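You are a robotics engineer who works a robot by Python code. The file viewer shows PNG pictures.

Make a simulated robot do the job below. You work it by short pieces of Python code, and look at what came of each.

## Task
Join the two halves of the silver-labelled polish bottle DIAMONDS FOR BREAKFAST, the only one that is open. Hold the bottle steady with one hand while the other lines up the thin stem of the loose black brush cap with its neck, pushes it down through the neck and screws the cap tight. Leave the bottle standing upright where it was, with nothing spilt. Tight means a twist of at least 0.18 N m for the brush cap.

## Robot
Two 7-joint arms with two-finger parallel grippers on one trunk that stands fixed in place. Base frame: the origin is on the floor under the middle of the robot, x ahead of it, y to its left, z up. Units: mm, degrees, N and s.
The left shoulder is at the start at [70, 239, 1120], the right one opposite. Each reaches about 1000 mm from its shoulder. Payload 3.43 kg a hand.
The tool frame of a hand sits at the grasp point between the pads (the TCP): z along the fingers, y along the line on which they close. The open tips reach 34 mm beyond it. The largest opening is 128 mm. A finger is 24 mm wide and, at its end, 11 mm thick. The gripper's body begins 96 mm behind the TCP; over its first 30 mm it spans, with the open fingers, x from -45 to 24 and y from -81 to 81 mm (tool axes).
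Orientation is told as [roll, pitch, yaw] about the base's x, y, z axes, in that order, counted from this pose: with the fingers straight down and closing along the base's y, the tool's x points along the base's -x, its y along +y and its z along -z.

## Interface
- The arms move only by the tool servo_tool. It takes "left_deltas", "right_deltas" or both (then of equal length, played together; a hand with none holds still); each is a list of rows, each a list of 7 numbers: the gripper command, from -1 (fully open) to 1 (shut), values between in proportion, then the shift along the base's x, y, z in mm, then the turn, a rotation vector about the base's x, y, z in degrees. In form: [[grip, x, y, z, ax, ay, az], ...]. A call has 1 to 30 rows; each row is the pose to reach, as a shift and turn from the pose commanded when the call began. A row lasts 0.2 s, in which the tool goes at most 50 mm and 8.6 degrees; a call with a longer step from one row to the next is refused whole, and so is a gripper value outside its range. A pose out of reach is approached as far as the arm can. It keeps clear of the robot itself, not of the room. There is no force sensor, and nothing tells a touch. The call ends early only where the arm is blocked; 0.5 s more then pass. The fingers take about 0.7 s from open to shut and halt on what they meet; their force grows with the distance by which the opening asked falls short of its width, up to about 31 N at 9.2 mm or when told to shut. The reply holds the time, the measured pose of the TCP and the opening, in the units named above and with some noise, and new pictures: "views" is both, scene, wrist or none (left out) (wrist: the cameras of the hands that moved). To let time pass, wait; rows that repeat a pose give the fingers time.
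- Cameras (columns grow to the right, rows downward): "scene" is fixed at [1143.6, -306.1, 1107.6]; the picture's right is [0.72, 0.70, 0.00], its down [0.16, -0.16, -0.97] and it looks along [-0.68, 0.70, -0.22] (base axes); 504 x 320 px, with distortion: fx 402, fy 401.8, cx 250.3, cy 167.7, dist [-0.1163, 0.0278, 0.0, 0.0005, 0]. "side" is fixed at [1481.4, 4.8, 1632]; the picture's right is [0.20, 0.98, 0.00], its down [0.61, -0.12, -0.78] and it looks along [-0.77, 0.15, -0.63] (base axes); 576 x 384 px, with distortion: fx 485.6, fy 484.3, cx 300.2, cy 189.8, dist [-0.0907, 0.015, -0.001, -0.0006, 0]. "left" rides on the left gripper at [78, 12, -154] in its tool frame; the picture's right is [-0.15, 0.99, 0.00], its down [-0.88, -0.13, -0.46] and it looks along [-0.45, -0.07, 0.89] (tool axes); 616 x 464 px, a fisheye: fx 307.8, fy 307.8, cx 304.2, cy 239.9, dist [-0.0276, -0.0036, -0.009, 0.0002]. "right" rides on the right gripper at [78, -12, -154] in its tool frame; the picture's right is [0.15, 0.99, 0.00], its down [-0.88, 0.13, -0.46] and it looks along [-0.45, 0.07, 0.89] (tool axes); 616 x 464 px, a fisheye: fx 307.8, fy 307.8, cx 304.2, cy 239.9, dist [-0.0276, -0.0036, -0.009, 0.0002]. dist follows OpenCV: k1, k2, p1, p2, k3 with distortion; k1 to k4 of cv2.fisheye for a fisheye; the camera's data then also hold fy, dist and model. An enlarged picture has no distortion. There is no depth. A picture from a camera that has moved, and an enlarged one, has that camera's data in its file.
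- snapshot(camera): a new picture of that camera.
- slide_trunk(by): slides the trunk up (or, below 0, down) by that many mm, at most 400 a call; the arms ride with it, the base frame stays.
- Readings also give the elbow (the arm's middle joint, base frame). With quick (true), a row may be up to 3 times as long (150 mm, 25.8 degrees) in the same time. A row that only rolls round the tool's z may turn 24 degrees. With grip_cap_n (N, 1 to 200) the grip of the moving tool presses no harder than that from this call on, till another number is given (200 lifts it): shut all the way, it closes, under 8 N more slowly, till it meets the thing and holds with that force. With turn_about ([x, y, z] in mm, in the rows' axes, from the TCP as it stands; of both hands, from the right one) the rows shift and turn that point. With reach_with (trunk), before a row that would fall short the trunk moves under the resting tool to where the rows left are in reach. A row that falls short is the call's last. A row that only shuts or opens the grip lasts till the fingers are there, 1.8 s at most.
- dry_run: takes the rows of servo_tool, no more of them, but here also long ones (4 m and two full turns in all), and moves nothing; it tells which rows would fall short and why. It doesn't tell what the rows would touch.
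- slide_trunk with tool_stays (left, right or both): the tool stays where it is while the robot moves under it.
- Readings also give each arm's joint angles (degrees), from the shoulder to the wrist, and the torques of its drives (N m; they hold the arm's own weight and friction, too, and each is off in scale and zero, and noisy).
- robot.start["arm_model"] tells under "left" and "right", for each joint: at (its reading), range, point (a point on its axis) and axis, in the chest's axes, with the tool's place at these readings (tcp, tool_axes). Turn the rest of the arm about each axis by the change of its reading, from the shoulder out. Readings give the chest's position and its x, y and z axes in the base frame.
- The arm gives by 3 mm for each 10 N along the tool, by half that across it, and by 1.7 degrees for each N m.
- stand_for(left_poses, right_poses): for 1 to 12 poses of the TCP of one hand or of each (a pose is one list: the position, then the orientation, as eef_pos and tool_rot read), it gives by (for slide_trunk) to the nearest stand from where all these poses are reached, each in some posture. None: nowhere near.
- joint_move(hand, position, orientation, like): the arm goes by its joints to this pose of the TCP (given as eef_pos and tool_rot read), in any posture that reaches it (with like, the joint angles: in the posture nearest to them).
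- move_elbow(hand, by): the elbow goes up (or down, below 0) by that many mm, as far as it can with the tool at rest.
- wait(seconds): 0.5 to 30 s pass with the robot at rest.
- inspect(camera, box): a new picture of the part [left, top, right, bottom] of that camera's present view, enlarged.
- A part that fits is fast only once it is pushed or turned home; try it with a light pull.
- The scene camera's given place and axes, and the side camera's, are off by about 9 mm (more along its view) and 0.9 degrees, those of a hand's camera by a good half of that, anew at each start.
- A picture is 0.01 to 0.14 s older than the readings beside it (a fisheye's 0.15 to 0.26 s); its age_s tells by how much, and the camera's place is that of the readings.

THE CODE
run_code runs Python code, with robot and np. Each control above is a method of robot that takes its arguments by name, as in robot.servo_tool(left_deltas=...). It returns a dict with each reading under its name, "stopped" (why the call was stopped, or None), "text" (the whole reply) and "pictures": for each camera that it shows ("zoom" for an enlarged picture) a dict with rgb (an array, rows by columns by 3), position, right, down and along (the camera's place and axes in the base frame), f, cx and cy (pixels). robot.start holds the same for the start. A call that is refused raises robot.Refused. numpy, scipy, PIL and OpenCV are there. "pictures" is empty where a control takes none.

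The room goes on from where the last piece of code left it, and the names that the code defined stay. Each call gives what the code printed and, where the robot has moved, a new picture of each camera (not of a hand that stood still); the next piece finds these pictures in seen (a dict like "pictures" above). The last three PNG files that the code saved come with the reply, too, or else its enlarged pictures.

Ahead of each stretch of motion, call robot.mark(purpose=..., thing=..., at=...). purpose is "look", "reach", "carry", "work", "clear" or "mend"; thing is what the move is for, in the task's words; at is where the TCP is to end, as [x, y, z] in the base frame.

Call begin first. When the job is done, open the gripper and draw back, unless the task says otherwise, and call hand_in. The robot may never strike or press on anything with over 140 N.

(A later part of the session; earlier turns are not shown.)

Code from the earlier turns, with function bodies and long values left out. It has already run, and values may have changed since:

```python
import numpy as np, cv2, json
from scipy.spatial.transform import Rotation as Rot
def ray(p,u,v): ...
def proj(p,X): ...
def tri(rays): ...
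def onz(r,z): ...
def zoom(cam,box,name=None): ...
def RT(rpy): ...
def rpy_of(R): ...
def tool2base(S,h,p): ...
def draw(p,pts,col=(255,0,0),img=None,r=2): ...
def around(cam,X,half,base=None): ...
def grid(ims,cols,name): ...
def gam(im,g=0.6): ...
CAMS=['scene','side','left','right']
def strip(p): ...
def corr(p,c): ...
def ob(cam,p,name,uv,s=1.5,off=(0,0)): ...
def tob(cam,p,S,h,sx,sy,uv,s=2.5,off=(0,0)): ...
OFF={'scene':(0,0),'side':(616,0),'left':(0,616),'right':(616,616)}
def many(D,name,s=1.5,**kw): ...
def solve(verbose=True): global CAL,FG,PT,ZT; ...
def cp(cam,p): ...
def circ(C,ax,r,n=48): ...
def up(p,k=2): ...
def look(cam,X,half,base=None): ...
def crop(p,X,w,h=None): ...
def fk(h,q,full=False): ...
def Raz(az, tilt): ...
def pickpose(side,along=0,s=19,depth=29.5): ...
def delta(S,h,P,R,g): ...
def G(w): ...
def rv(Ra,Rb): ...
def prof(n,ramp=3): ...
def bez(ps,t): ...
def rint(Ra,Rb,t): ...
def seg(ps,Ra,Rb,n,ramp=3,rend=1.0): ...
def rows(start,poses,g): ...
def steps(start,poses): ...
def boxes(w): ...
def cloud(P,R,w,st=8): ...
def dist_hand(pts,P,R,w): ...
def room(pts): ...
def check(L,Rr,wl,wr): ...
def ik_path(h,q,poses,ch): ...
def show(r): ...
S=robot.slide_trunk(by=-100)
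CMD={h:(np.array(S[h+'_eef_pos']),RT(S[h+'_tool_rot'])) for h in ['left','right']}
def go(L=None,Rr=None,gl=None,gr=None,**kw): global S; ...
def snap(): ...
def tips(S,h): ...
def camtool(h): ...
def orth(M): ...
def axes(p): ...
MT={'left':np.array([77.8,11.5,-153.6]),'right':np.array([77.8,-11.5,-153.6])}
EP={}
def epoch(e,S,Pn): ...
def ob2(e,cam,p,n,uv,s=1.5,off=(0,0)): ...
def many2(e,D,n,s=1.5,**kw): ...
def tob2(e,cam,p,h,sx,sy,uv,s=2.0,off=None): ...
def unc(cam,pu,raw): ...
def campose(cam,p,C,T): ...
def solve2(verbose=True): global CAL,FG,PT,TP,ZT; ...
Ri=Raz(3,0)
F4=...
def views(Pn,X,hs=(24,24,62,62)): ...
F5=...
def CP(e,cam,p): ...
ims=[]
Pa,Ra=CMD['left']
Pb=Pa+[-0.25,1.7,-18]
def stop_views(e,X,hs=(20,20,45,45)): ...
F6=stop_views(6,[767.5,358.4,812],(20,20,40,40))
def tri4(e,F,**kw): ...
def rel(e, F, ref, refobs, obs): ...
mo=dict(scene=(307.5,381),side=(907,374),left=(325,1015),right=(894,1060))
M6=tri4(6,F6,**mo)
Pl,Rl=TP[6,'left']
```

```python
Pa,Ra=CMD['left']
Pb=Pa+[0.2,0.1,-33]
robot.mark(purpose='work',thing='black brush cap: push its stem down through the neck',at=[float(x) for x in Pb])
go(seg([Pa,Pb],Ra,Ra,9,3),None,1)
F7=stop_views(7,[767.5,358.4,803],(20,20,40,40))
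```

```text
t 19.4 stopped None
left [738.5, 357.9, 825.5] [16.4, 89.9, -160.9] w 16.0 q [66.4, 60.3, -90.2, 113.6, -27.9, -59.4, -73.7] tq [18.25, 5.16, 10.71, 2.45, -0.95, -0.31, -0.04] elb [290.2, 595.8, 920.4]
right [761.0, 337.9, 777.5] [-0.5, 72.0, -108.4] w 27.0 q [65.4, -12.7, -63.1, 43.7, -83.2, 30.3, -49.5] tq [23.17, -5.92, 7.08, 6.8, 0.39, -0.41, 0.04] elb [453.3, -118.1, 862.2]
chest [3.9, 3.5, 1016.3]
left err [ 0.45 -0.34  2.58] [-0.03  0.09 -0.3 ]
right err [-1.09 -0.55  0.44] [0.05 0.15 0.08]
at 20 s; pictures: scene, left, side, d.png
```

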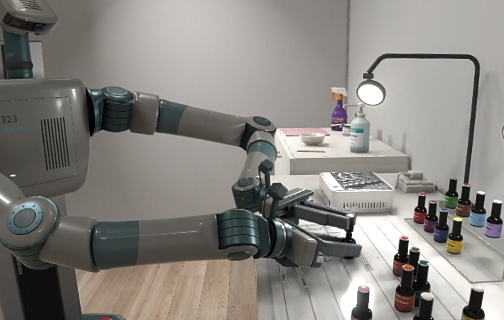

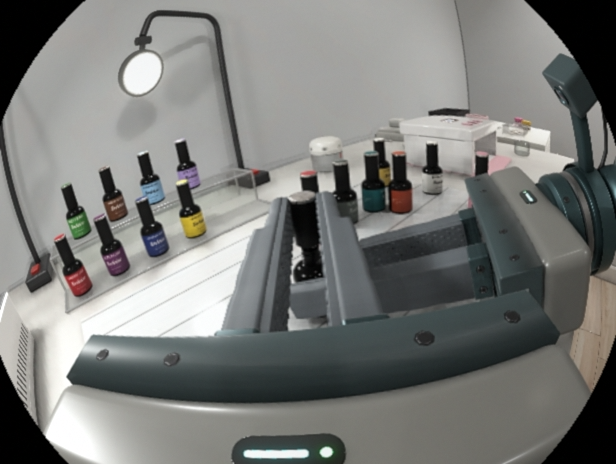

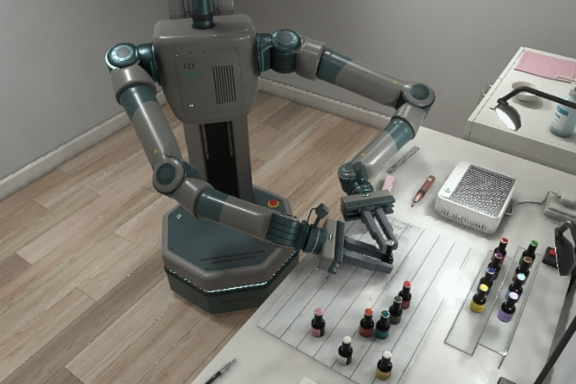

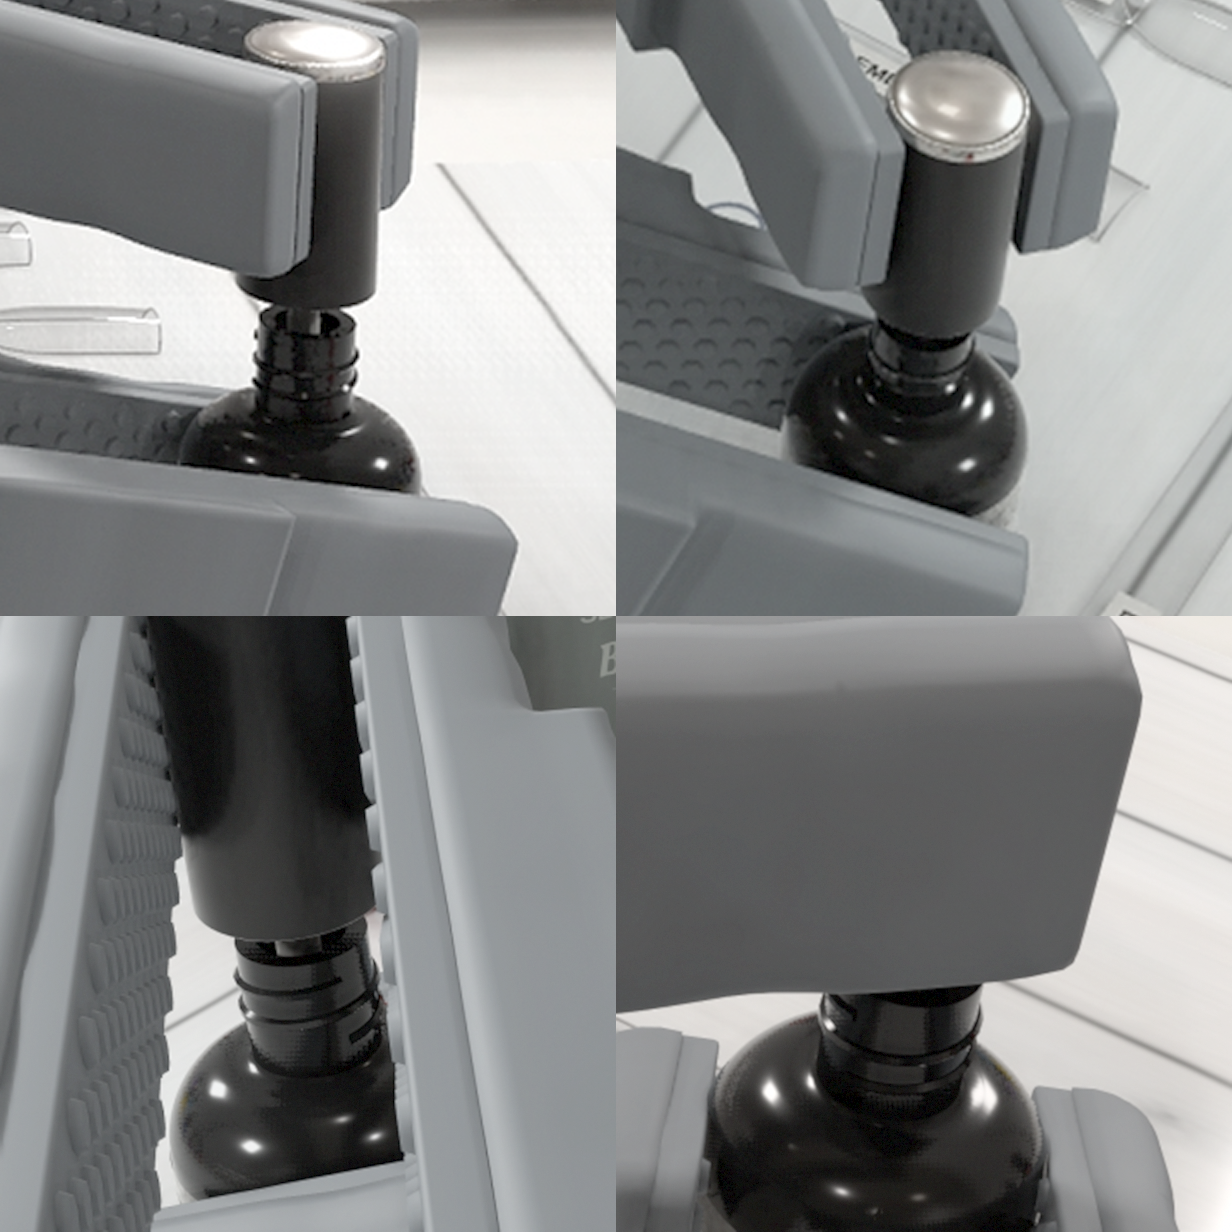

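```python
T7=tri4(7,F7,scene=(314,44),side=(959,102));print('top',T7)
Pa,Ra=CMD['left']
Pb=Pa+[0.35,-0.5,-11]
robot.mark(purpose='work',thing='black brush cap: seat it on the neck',at=[float(x) for x in Pb])
go(seg([Pa,Pa+[0.35,-0.5,-2],Pb],Ra,Ra,5,1),None,1)
F8=stop_views(8,[767.5,358.4,803],(20,20,45,50))
```

```text
top (array([766.98, 358.42, 837.49]), [0.1, 0.1])
t 21.3 stopped None
left [737.3, 357.3, 813.0] [17.0, 89.7, -160.5] w 16.0 q [65.2, 59.9, -90.2, 112.7, -29.5, -59.3, -72.7] tq [17.86, 5.54, 10.31, 2.23, -0.89, -0.31, -0.03] elb [292.1, 596.6, 912.5]
right [760.8, 338.0, 777.5] [-0.5, 72.1, -108.3] w 27.0 q [65.4, -12.7, -63.1, 43.7, -83.2, 30.3, -49.5] tq [23.14, -5.85, 7.82, 5.66, 0.4, -0.43, -0.04] elb [453.3, -118.1, 862.2]
chest [3.8, 3.5, 1016.3]
left err [-1.1  -0.44  1.08] [-0.1   0.28 -0.5 ]
right err [-1.29 -0.45  0.44] [0.14 0.12 0.18]
at 22 s; pictures: scene, left, side, d.png
```

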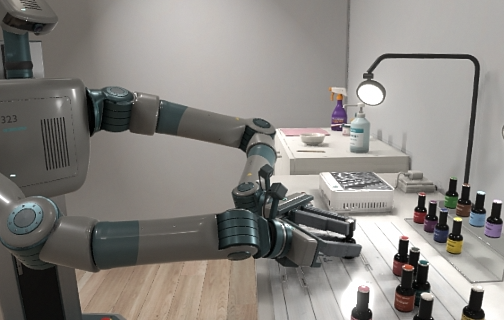

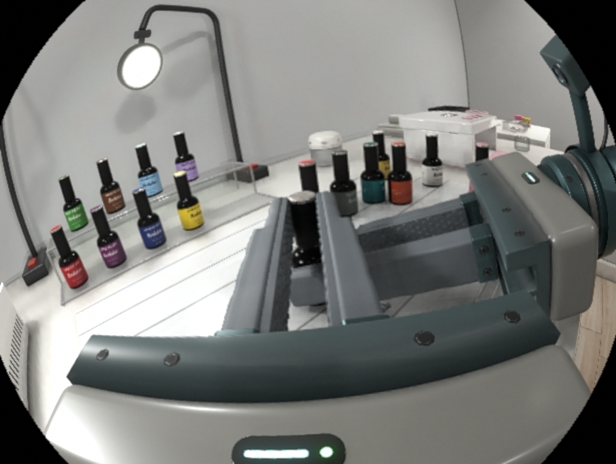

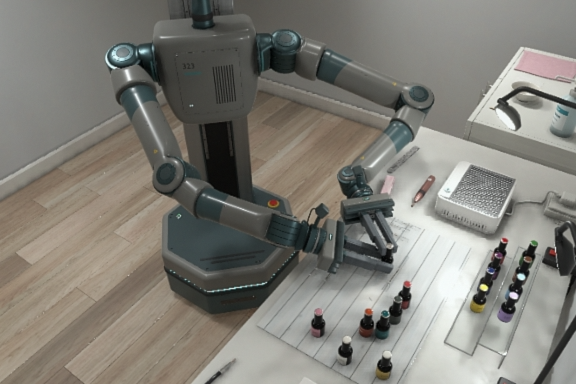

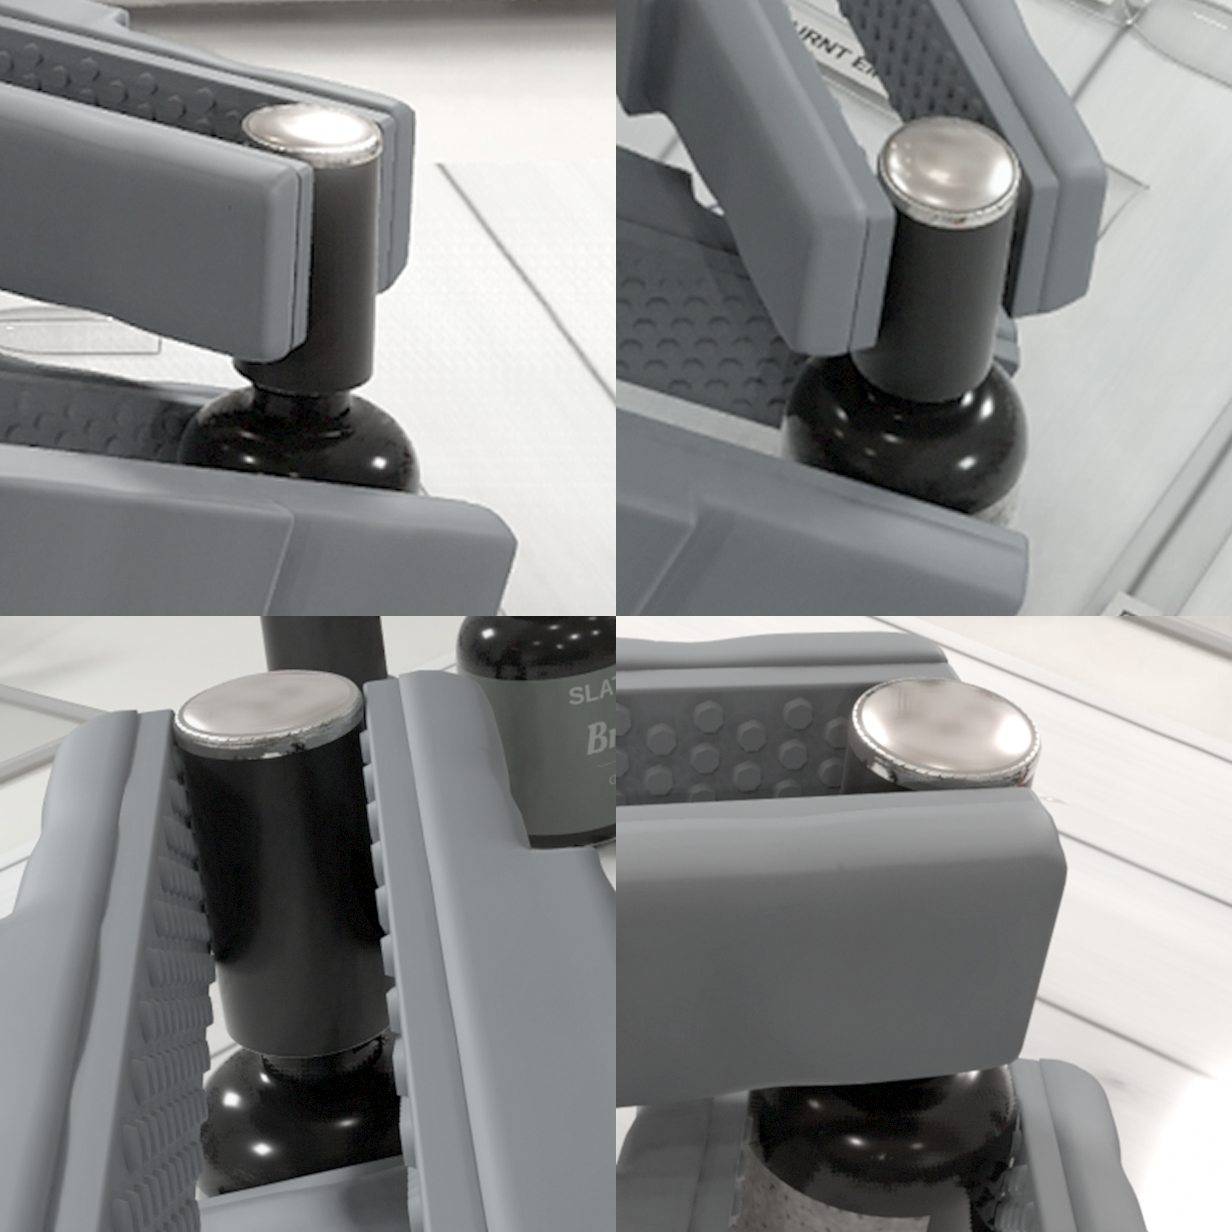

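```python
T8=tri4(8,F8,scene=(312,129),side=(949,165),left=(269,708),right=(945,724));print('top',T8,tri4(8,F8,scene=(312,129),side=(949,165)))
print(TP[7,'left'][0],TP[8,'left'][0],PT['redtop'],PT['greytop'])
Pl,Rl=TP[8,'left'];Rhold=TP[8,'right']
print(check([(Pl,Rl)],[Rhold],16,27),check([(Pl,Rl)],[Rhold],26,27)['hands'])
AX=np.array([767.3,358.3])
def Rdown(camaz): return Raz(camaz,90)
# screwing pose: clearance over a whole turn and the joint angles
ch=np.array(S['chest position'])
for w in [16,30]:
    print(w,check([(np.r_[AX,797+34],Rdown(a)) for a in range(0,360,10)],[Rhold]*36,w,27))
Pv=np.r_[AX,866]
q=ik_path('left',S['left_joint angles'],seg([Pl,Pl+[-30,0,60],Pv],Rl,Rdown(3),12),ch);print(q[::2].round())
```

```text
top (array([766.28, 359.11, 825.75]), [0.5, 0.2, 0.3, 0.3]) (array([766.98, 358.59, 826.35]), [0.1, 0.1])
[739.02 358.13 825.89] [738.32 357.83 813.23] [879.2  360.03 821.8 ] [912.84 326.38 821.1 ]
{'hands': (6.1, 0), 'L_open': (0.0, 0), 'L_blk1': (26.0, 0), 'L_table': (14.9, 0), 'R_open': (0.0, 0), 'R_table': (4.5, 0)} (4.1, 0)
16 {'hands': (7.4, 16), 'L_open': (0.0, 0), 'R_open': (0.0, 0), 'R_table': (4.5, 0)}
30 {'hands': (5.4, 34), 'L_open': (0.0, 0), 'R_open': (0.0, 0), 'R_table': (4.5, 0)}
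[[  67.   60.  -90.  113.  -25.  -58.  -75.]
 [  76.   62.  -92.  117.   -1.  -57.  -88.]
 [  90.   60.  -95.  114.   36.  -60. -107.]
 [  98.   54.  -96.  101.   67.  -68. -126.]
 [ 101.   44.  -96.   79.   88.  -81. -142.]
 [ 100.   35.  -97.   59.   96.  -91. -154.]]
at 22 s; pictures: none, as the robot has not moved
```

```python
Pa,Ra=CMD['left']
piv=Pa+Ra[:,2]*29.4
bias=np.array([-0.2,-0.4,1.2])
Pv=np.array([767.2,358.4,838.0])-bias
print(piv,Pv)
Rv=Rdown(3)
L5=[(Pa,Ra)]
for t in prof(13,2):
    R=rint(Ra,Rv,t);pv=piv+(Pv+Rv[:,2]*29.4-piv)*t+np.array([0,0,7*np.sin(np.pi*t)])
    L5.append((pv-R[:,2]*29.4,R))
def roll(P0_,P1_,a0,a1,n,ramp=1): return [(P0_+(P1_-P0_)*t,Rdown(a0+(a1-a0)*t)) for t in prof(n,ramp)]
L6=roll(Pv,Pv,3,318,15)
print(steps(CMD['left'],L5),steps(L5[-1],L6),check([(P+bias,R) for P,R in L5+L6],[Rhold]*29,27,27))
print(rows(CMD['left'],L6,0)[::4])
d=robot.dry_run(left_deltas=rows(CMD['left'],L5+L6,G(27)));print(d['text'])
```

```text
[767.76 359.28 811.92] [767.4 358.8 836.8]
(np.float64(5.6), np.float64(8.2)) (np.float64(0.0), np.float64(22.5)) {'hands': (3.5, 0), 'L_open': (0.0, 0), 'L_blk1': (28.1, 0), 'L_table': (14.3, 0), 'R_open': (0.0, 0), 'R_table': (4.5, 0)}
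[[0.0, 28.999021830155925, 1.0554411913925605, 24.877377007322934, -13.514794582970667, 89.0994558086037, 8.833167806226461], [0.0, 28.999021830155925, 1.0554411913925605, 24.877377007322934, -80.70653025263222, 59.44764713052361, 77.48467529887304], [0.0, 28.999021830155925, 1.0554411913925605, 24.877377007322934, 120.57285759731064, 18.288746972931282, -121.36477574774544], [0.0, 28.999021830155925, 1.0554411913925605, 24.877377007322934, 56.956255727688536, 77.32420033160805, -60.92503512377981]]
every row is in reach
at 23 s; pictures: scene, side
```

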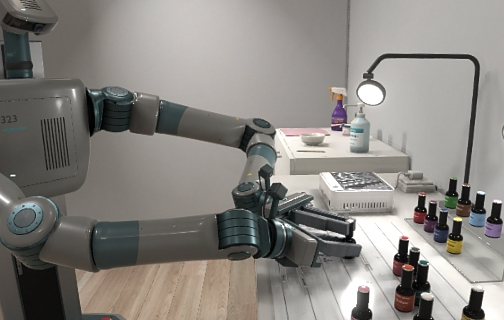

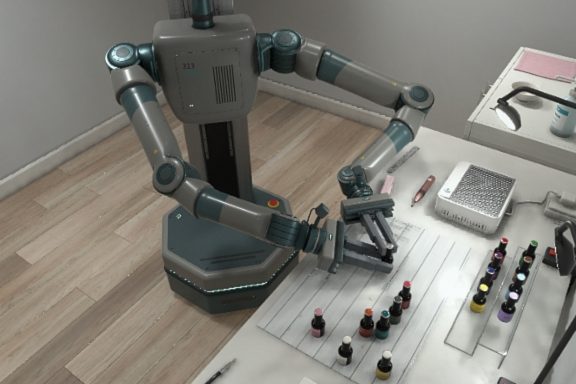

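```python
robot.mark(purpose='reach',thing='black brush cap, from above, to screw it',at=[float(x) for x in Pv])
go(L5,None,G(27))
F9=stop_views(9,[767.5,358.4,808],(20,20,45,50))
```

```text
t 26.4 stopped None
left [766.1, 357.7, 839.6] [0.3, -0.2, -177.2] w 27.3 q [97.6, 34.6, -96.5, 57.3, 96.7, -91.5, -154.7] tq [28.99, -1.88, 8.71, -1.3, 0.12, 0.06, -0.06] elb [438.6, 454.2, 1067.6]
right [761.6, 337.8, 776.6] [-0.6, 72.1, -108.5] w 27.1 q [65.0, -12.7, -62.9, 43.6, -83.1, 30.1, -50.1] tq [22.27, -6.55, 5.87, 5.28, 0.19, -0.24, -0.11] elb [447.1, -120.9, 860.9]
chest [4.4, 3.1, 1020.9]
left err [-1.3 -1.1  2.8] [-0.31  0.18 -0.2 ]
right err [-0.49 -0.65 -0.46] [0.15 0.14 0.07]
at 26 s; pictures: scene, left, side, d.png
```

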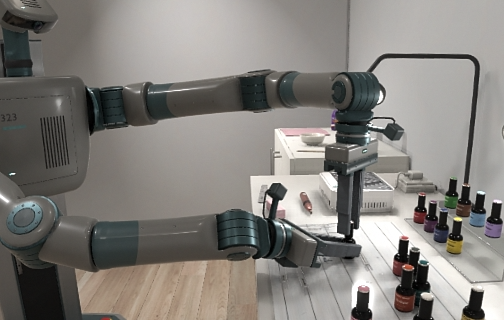

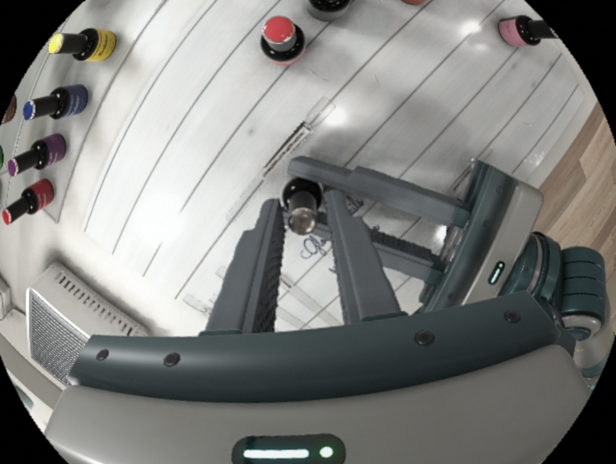

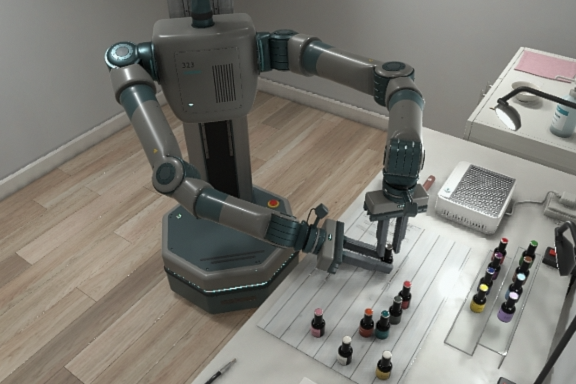

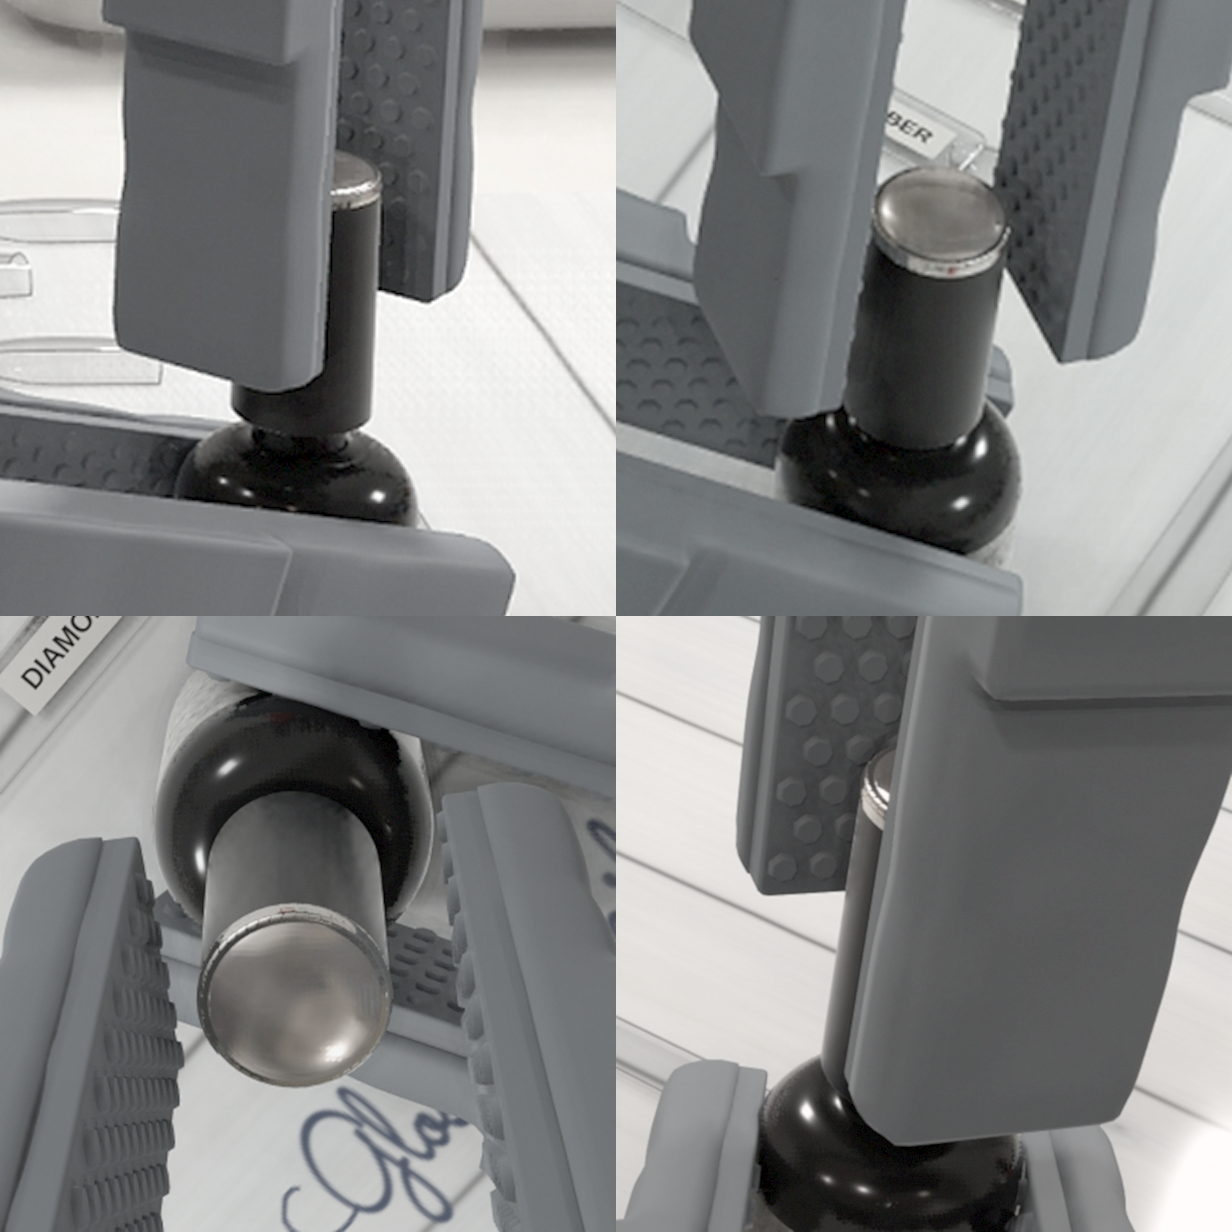

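```python
T9=tri4(9,F9,scene=(312,172),side=(941,214),left=(295,999));print('top',T9,tri4(9,F9,scene=(312,172),side=(941,214)))
Pl,Rl=TP[9,'left'];print(Pl,Rl.T@(T9[0]-Pl))
def rollrows(dP,ang,n,g,ramp=1):
    return [[float(g)]+[float(x) for x in np.array(dP)*t]+[0.,0.,float(ang*t)] for t in prof(n,ramp)]
def goroll(dP,ang,n,g,ramp=1,**kw):
    global S
    S=robot.servo_tool(left_deltas=rollrows(dP,ang,n,g,ramp),**kw)
    CMD['left']=(CMD['left'][0]+dP,Rot.from_rotvec([0,0,np.radians(ang)]).as_matrix()@CMD['left'][1])
    show(S)
    for h in MT: print(h,'err',np.array(S[h+'_eef_pos'])-CMD[h][0],rv(CMD[h][1],RT(S[h+'_tool_rot'])))
    if S['stopped']: print(S['text'])
dP=np.r_[(T9[0]-Pl)[:2]*0.8,-1.5];print(dP)
print(robot.dry_run(left_deltas=rollrows(dP,318,15,G(27)))['text'])
```

```text
top (array([767.  , 358.69, 824.43]), [0.2, 0.9, 0.9]) (array([767.55, 357.52, 825.22]), [0.1, 0.1])
[766.46 358.53 839.33] [ 0.59 -0.22 14.89]
[ 0.43  0.13 -1.5 ]
every row is in reach
at 26 s; pictures: scene, side
```

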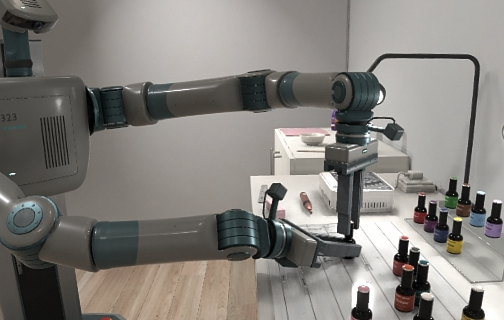

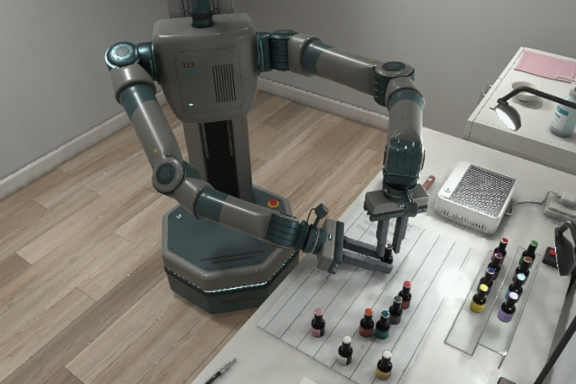

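```python
robot.mark(purpose='reach',thing='black brush cap: wind the open hand back for the screwing stroke',at=[float(x) for x in CMD['left'][0]+dP])
goroll(dP,318,15,G(27))
F10=stop_views(10,[767.5,358.4,808],(20,20,45,50))
```

```text
t 30.0 stopped None
left [768.3, 357.5, 837.8] [0.4, -0.4, 141.1] w 27.3 q [104.1, 32.6, -112.4, 56.1, 108.1, -85.1, 161.5] tq [29.01, -4.13, 8.2, -3.33, 0.09, -0.02, -0.18] elb [437.0, 443.6, 1100.6]
right [761.5, 337.7, 776.6] [-0.6, 72.1, -108.5] w 27.1 q [65.2, -12.6, -63.1, 43.8, -83.2, 30.1, -49.8] tq [21.51, -5.59, 7.02, 5.34, 0.35, -0.29, -0.14] elb [447.5, -119.9, 862.8]
chest [4.9, 2.1, 1019.8]
left err [ 0.47 -1.43  2.5 ] [-0.06  0.56  0.1 ]
right err [-0.59 -0.75 -0.46] [0.15 0.14 0.07]
at 30 s; pictures: scene, left, side, d.png
```

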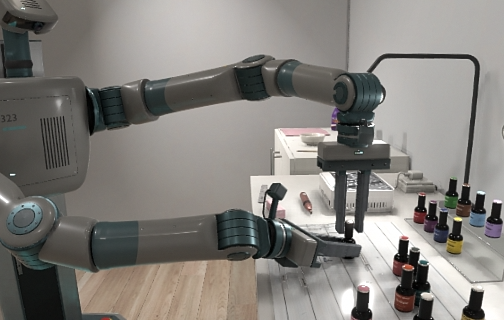

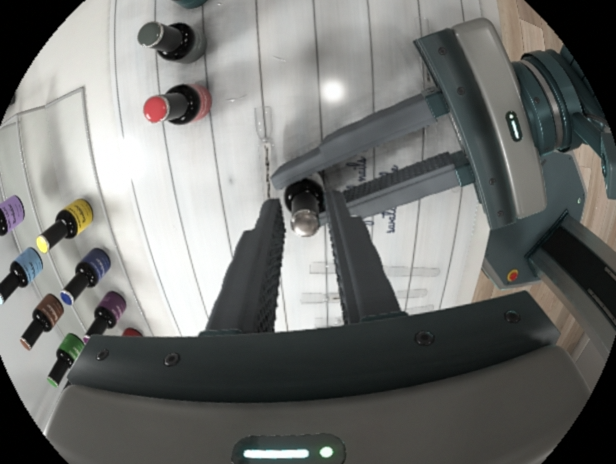

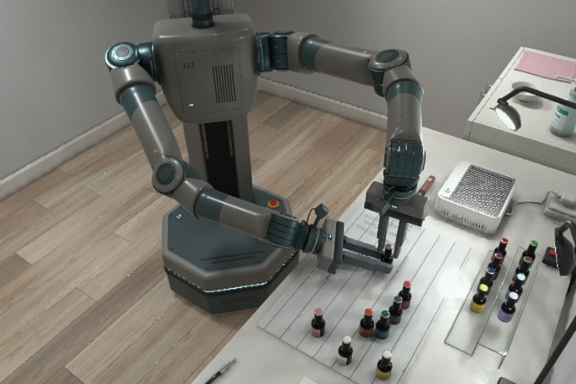

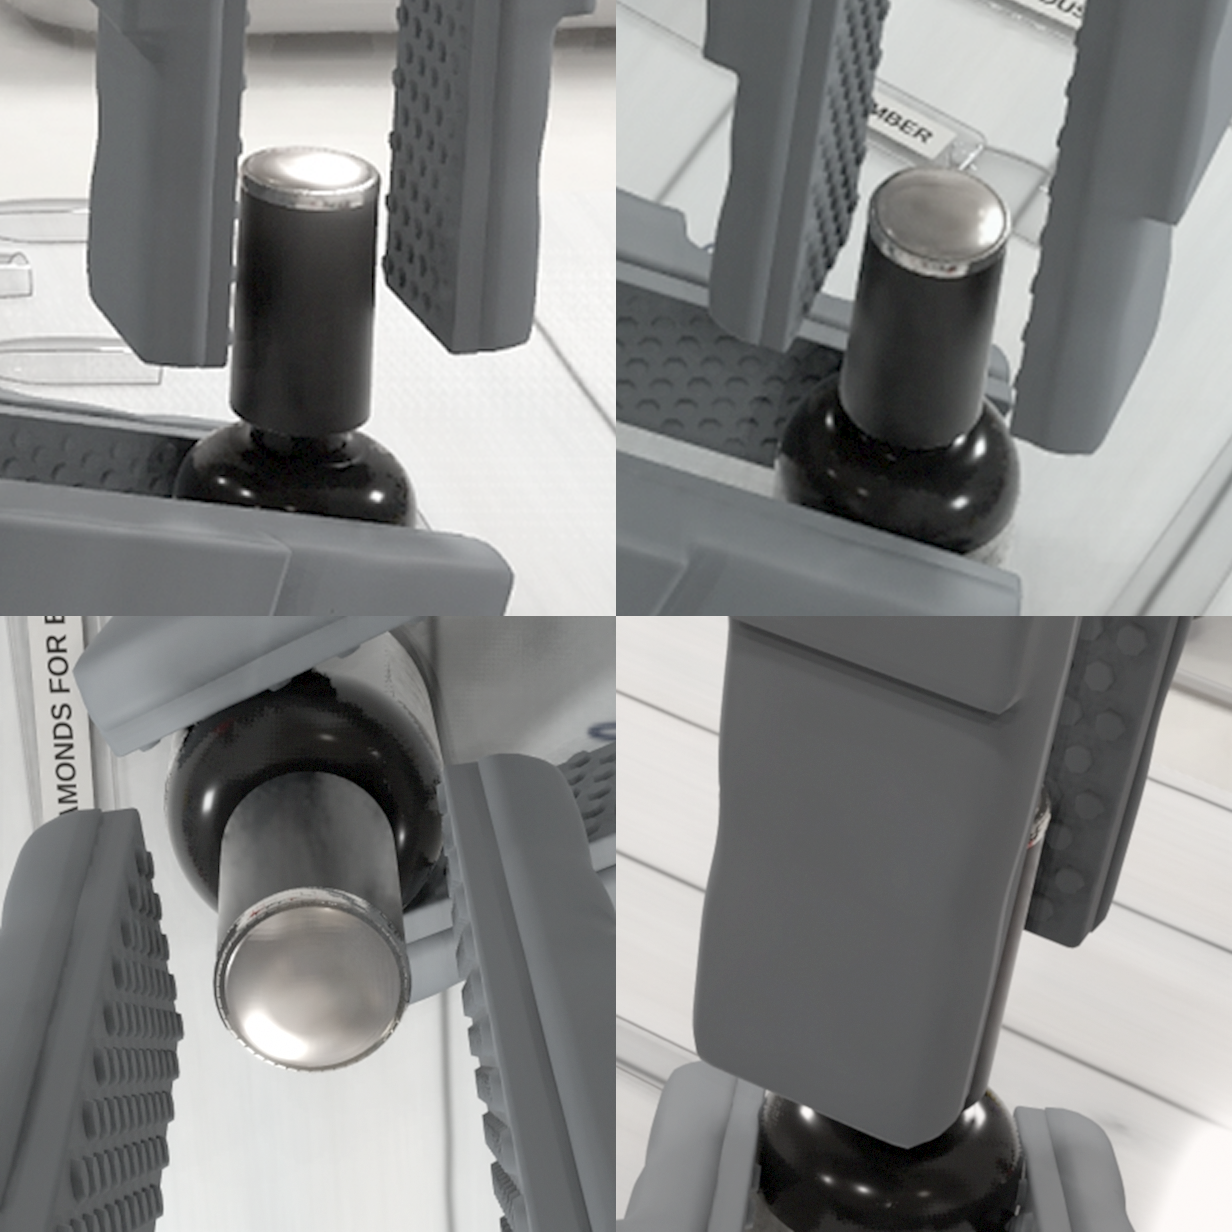

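```python
T10=tri4(10,F10,scene=(310,171),side=(940,214));print('top',T10)
for e,F,uv in[(9,F9,(295,999-616)),(10,F10,(313,982-616))]:
    Pl,Rl=TP[e,'left'];X=onz(ray(CP(e,'left',F['left']),*uv),825.0);print(e,Pl,X,Rl.T@(X-Pl),X-Pl)
ims=[]
Pl,Rl=TP[10,'left']
for c in CAMS:
    p=CP(10,c,F10[c]);im=gam(p['rgb'])
    im=draw(p,[Pl+Rl@[sx*FG[0],sy*(27.3/2+FG[1]),FG[2]] for sx in(-1,1) for sy in(-1,1)],img=im,r=2)
    im=draw(p,list(circ(T10[0],[0,0,1],8.75,24)),img=im,col=(0,255,0),r=1.2);ims.append(im)
grid(ims,2,'d.png')
```

```text
top (array([767.43, 357.38, 825.28]), [0.0, 0.0])
9 [766.46 358.53 839.33] [767.73 359.41 825.  ] [ 1.35 -0.9  14.32] [  1.27   0.88 -14.33]
10 [768.67 357.65 838.21] [768.62 356.83 825.  ] [ 0.56  0.58 13.21] [ -0.06  -0.82 -13.21]
at 30 s; pictures: d.png
```

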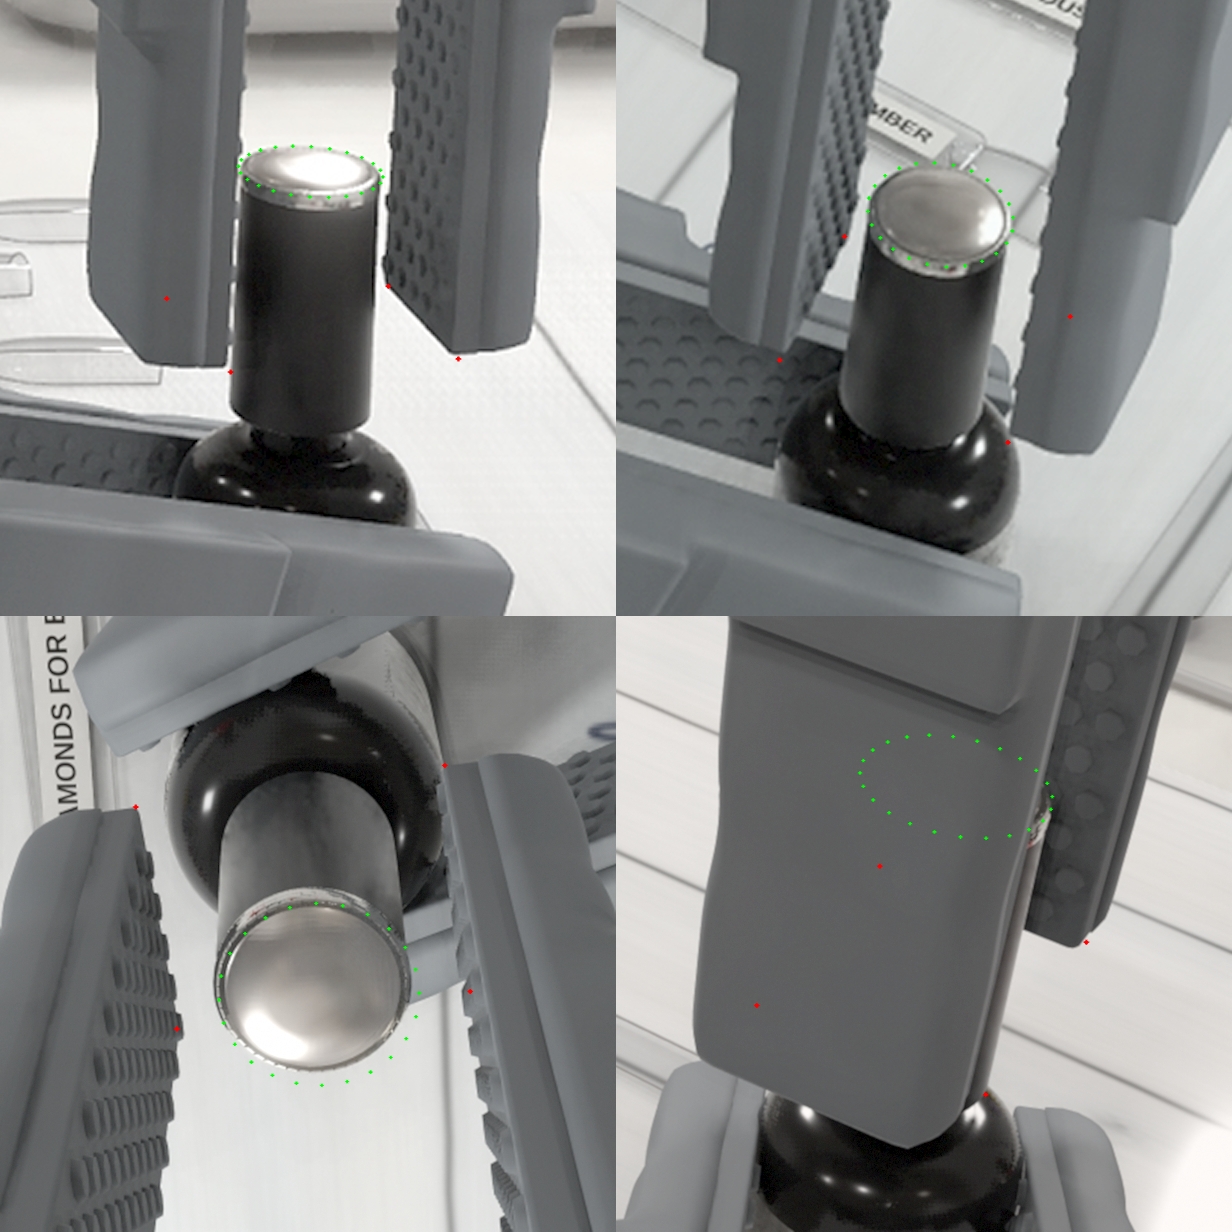

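```python
robot.mark(purpose='work',thing='black brush cap: screw it tight',at=[767.5,357.3,834.5])
Pa,Ra=CMD['left']
go([(Pa+[-0.6,-0.4,0],Ra)]*2,None,1,grip_cap_n=22)
print('--- turn')
goroll(np.array([0,0,-2.8]),-230,15,1,ramp=2)
F11=stop_views(11,[767.5,358.4,808],(20,20,45,50))
```

```text
t 31.1 stopped None
left [767.2, 357.9, 838.4] [0.2, -0.5, 141.3] w 16.5 q [104.2, 32.6, -112.5, 56.6, 107.9, -84.9, 161.9] tq [28.2, -4.28, 8.51, -2.2, 0.73, -0.03, -0.17] elb [437.0, 443.6, 1100.6]
right [761.2, 337.4, 776.6] [-0.6, 72.2, -108.4] w 27.1 q [65.0, -12.5, -63.0, 43.9, -83.1, 30.1, -49.9] tq [21.62, -5.4, 6.62, 5.82, 0.15, -0.45, -0.05] elb [447.5, -119.9, 862.8]
chest [4.8, 2.1, 1019.8]
left err [-0.03 -0.63  3.1 ] [0.16 0.51 0.3 ]
right err [-0.89 -1.05 -0.46] [0.25 0.11 0.17]
--- turn
t 34.6 stopped None
left [765.5, 357.5, 836.2] [0.3, -0.4, -89.4] w 16.5 q [98.4, 34.8, -99.4, 58.3, 98.2, -89.0, -66.5] tq [26.84, -3.4, 7.87, -1.14, 0.38, -0.47, -0.13] elb [437.2, 455.9, 1073.2]
right [760.0, 338.2, 777.8] [0.0, 72.3, -107.7] w 27.1 q [64.6, -12.8, -62.6, 43.4, -82.8, 30.0, -51.2] tq [22.01, -5.5, 7.05, 4.54, 0.2, -0.38, 0.09] elb [446.3, -117.2, 862.3]
chest [4.8, 2.0, 1024.4]
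left err [-1.73 -1.03  3.7 ] [-0.4  -0.31 -0.4 ]
right err [-2.09 -0.25  0.74] [ 0.29 -0.09  0.3 ]
at 35 s; pictures: scene, left, side, d.png
```

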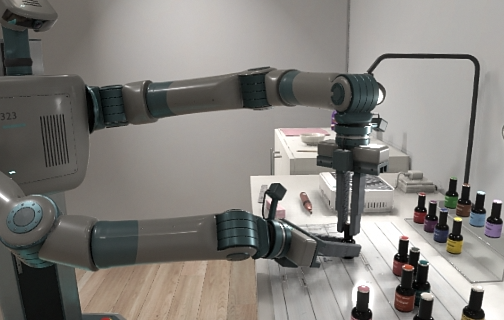

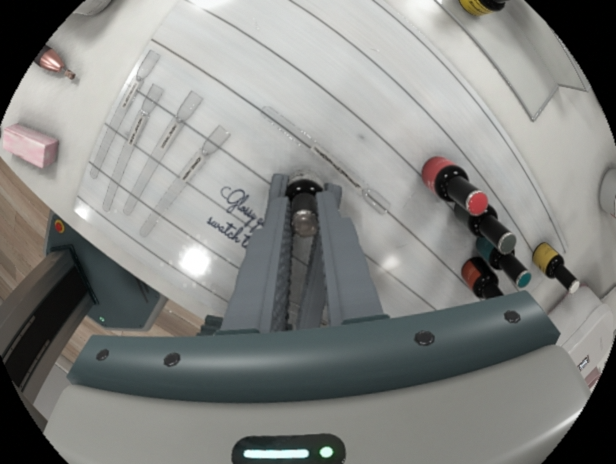

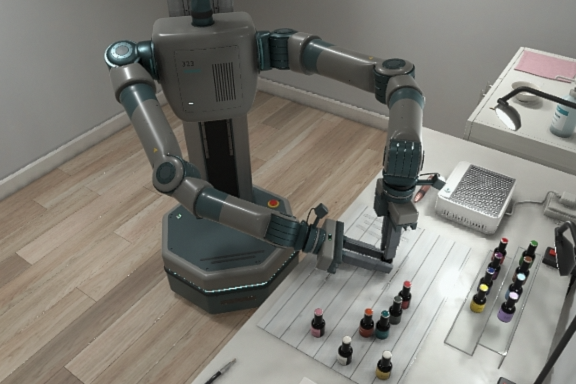

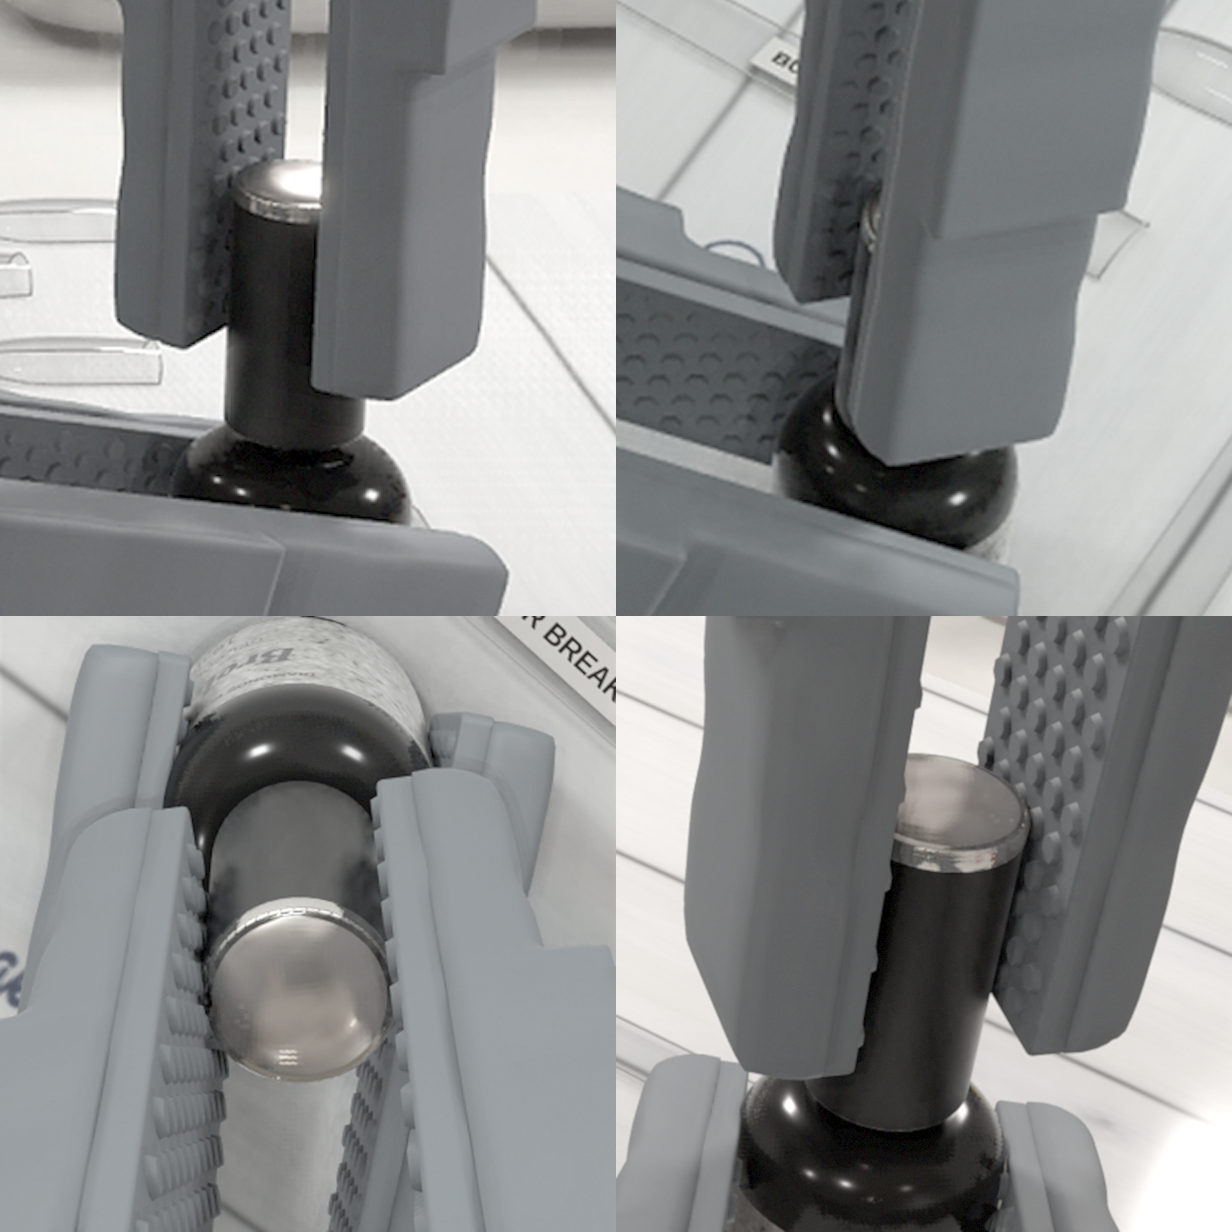

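```python
goroll(np.array([0.7,0.1,-0.7]),-92,7,1,ramp=1)
F12=stop_views(12,[767.5,358.4,808],(20,20,45,50))
```

```text
t 36.4 stopped None
left [767.8, 358.7, 835.6] [0.1, -0.5, 178.7] w 16.5 q [96.3, 34.2, -95.0, 56.5, 95.3, -91.9, -159.1] tq [26.28, -2.34, 7.54, -0.74, 0.04, -0.02, -0.21] elb [442.7, 454.3, 1065.4]
right [761.2, 337.1, 777.6] [-0.4, 72.0, -108.5] w 27.1 q [65.0, -12.8, -63.3, 43.1, -82.1, 29.9, -51.1] tq [21.77, -6.4, 6.77, 5.62, 0.27, -0.48, 0.01] elb [448.6, -113.7, 864.1]
chest [4.9, 1.9, 1024.7]
left err [-0.13  0.07  3.8 ] [-0.09  0.5  -0.3 ]
right err [-0.89 -1.35  0.54] [ 0.04  0.12 -0.12]
at 36 s; pictures: scene, left, side, d.png
```

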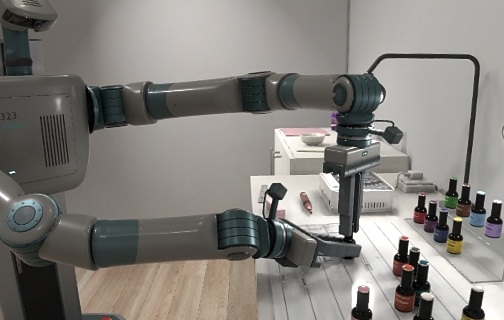

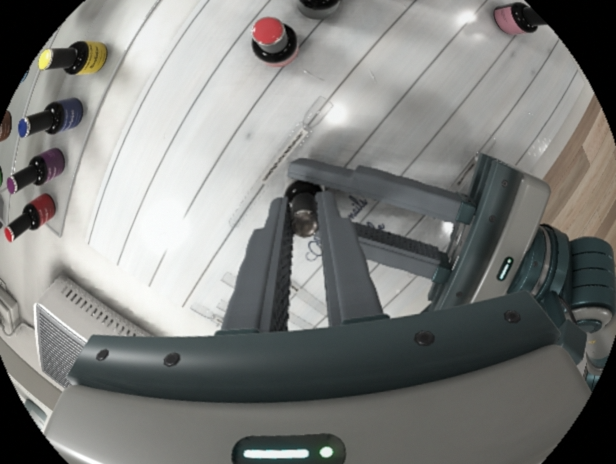

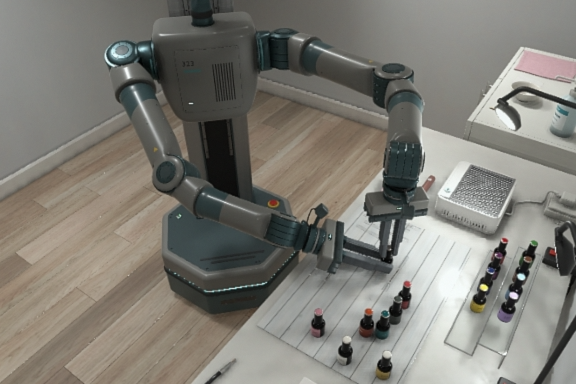

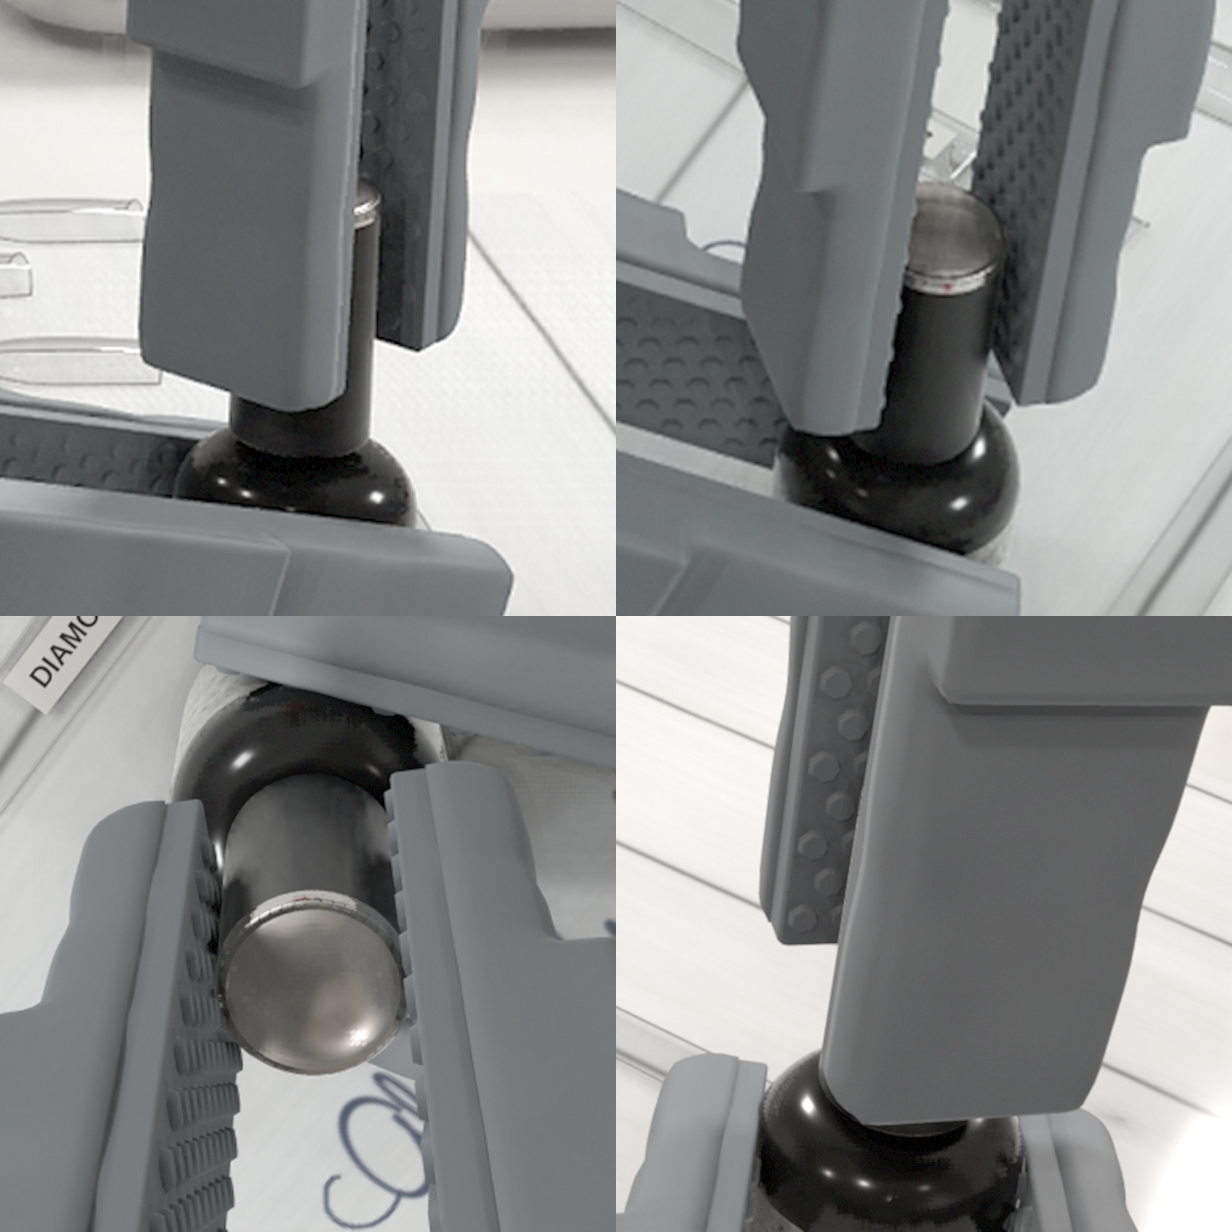

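```python
robot.mark(purpose='work',thing='black brush cap: grip anew for the second screwing stroke',at=[767.5,357.5,835.0])
go([CMD['left']],None,G(26))
goroll(np.array([-0.2,-0.2,0.0]),190,9,G(26),ramp=1)
F13=stop_views(13,[767.5,358.4,800],(24,24,45,60))
```

```text
t 37.2 stopped None
left [766.0, 357.8, 834.2] [0.5, -0.2, 179.2] w 26.2 q [96.2, 34.6, -94.9, 57.1, 95.3, -91.5, -158.5] tq [29.78, -1.58, 8.88, -0.96, 0.11, 0.07, -0.1] elb [438.8, 456.5, 1061.8]
right [761.3, 337.2, 777.6] [-0.4, 72.1, -108.4] w 27.1 q [64.9, -12.7, -63.3, 43.2, -82.1, 29.9, -51.1] tq [22.69, -5.65, 6.24, 5.86, 0.22, -0.29, -0.06] elb [449.2, -116.0, 864.3]
chest [5.2, 2.1, 1024.7]
left err [-1.93 -0.83  2.4 ] [-0.5   0.21  0.2 ]
right err [-0.79 -1.25  0.54] [ 0.13  0.09 -0.02]
t 39.7 stopped None
left [765.8, 358.0, 834.3] [0.3, -0.2, 8.9] w 26.2 q [100.3, 34.2, -103.8, 57.9, 100.9, -87.5, 31.4] tq [29.72, -2.95, 8.63, -1.7, 0.16, -0.12, -0.13] elb [436.7, 452.1, 1080.2]
right [761.2, 337.2, 777.6] [-0.4, 72.0, -108.4] w 27.1 q [65.1, -12.6, -63.5, 43.5, -82.3, 29.9, -50.5] tq [22.1, -5.94, 5.69, 5.21, 0.2, -0.12, -0.1] elb [450.7, -115.4, 863.1]
chest [6.0, 1.9, 1021.8]
left err [-1.93 -0.43  2.5 ] [ 0.33 -0.15 -0.1 ]
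right err [-0.89 -1.25  0.54] [ 0.04  0.12 -0.02]
at 40 s; pictures: scene, left, side, d.png
```

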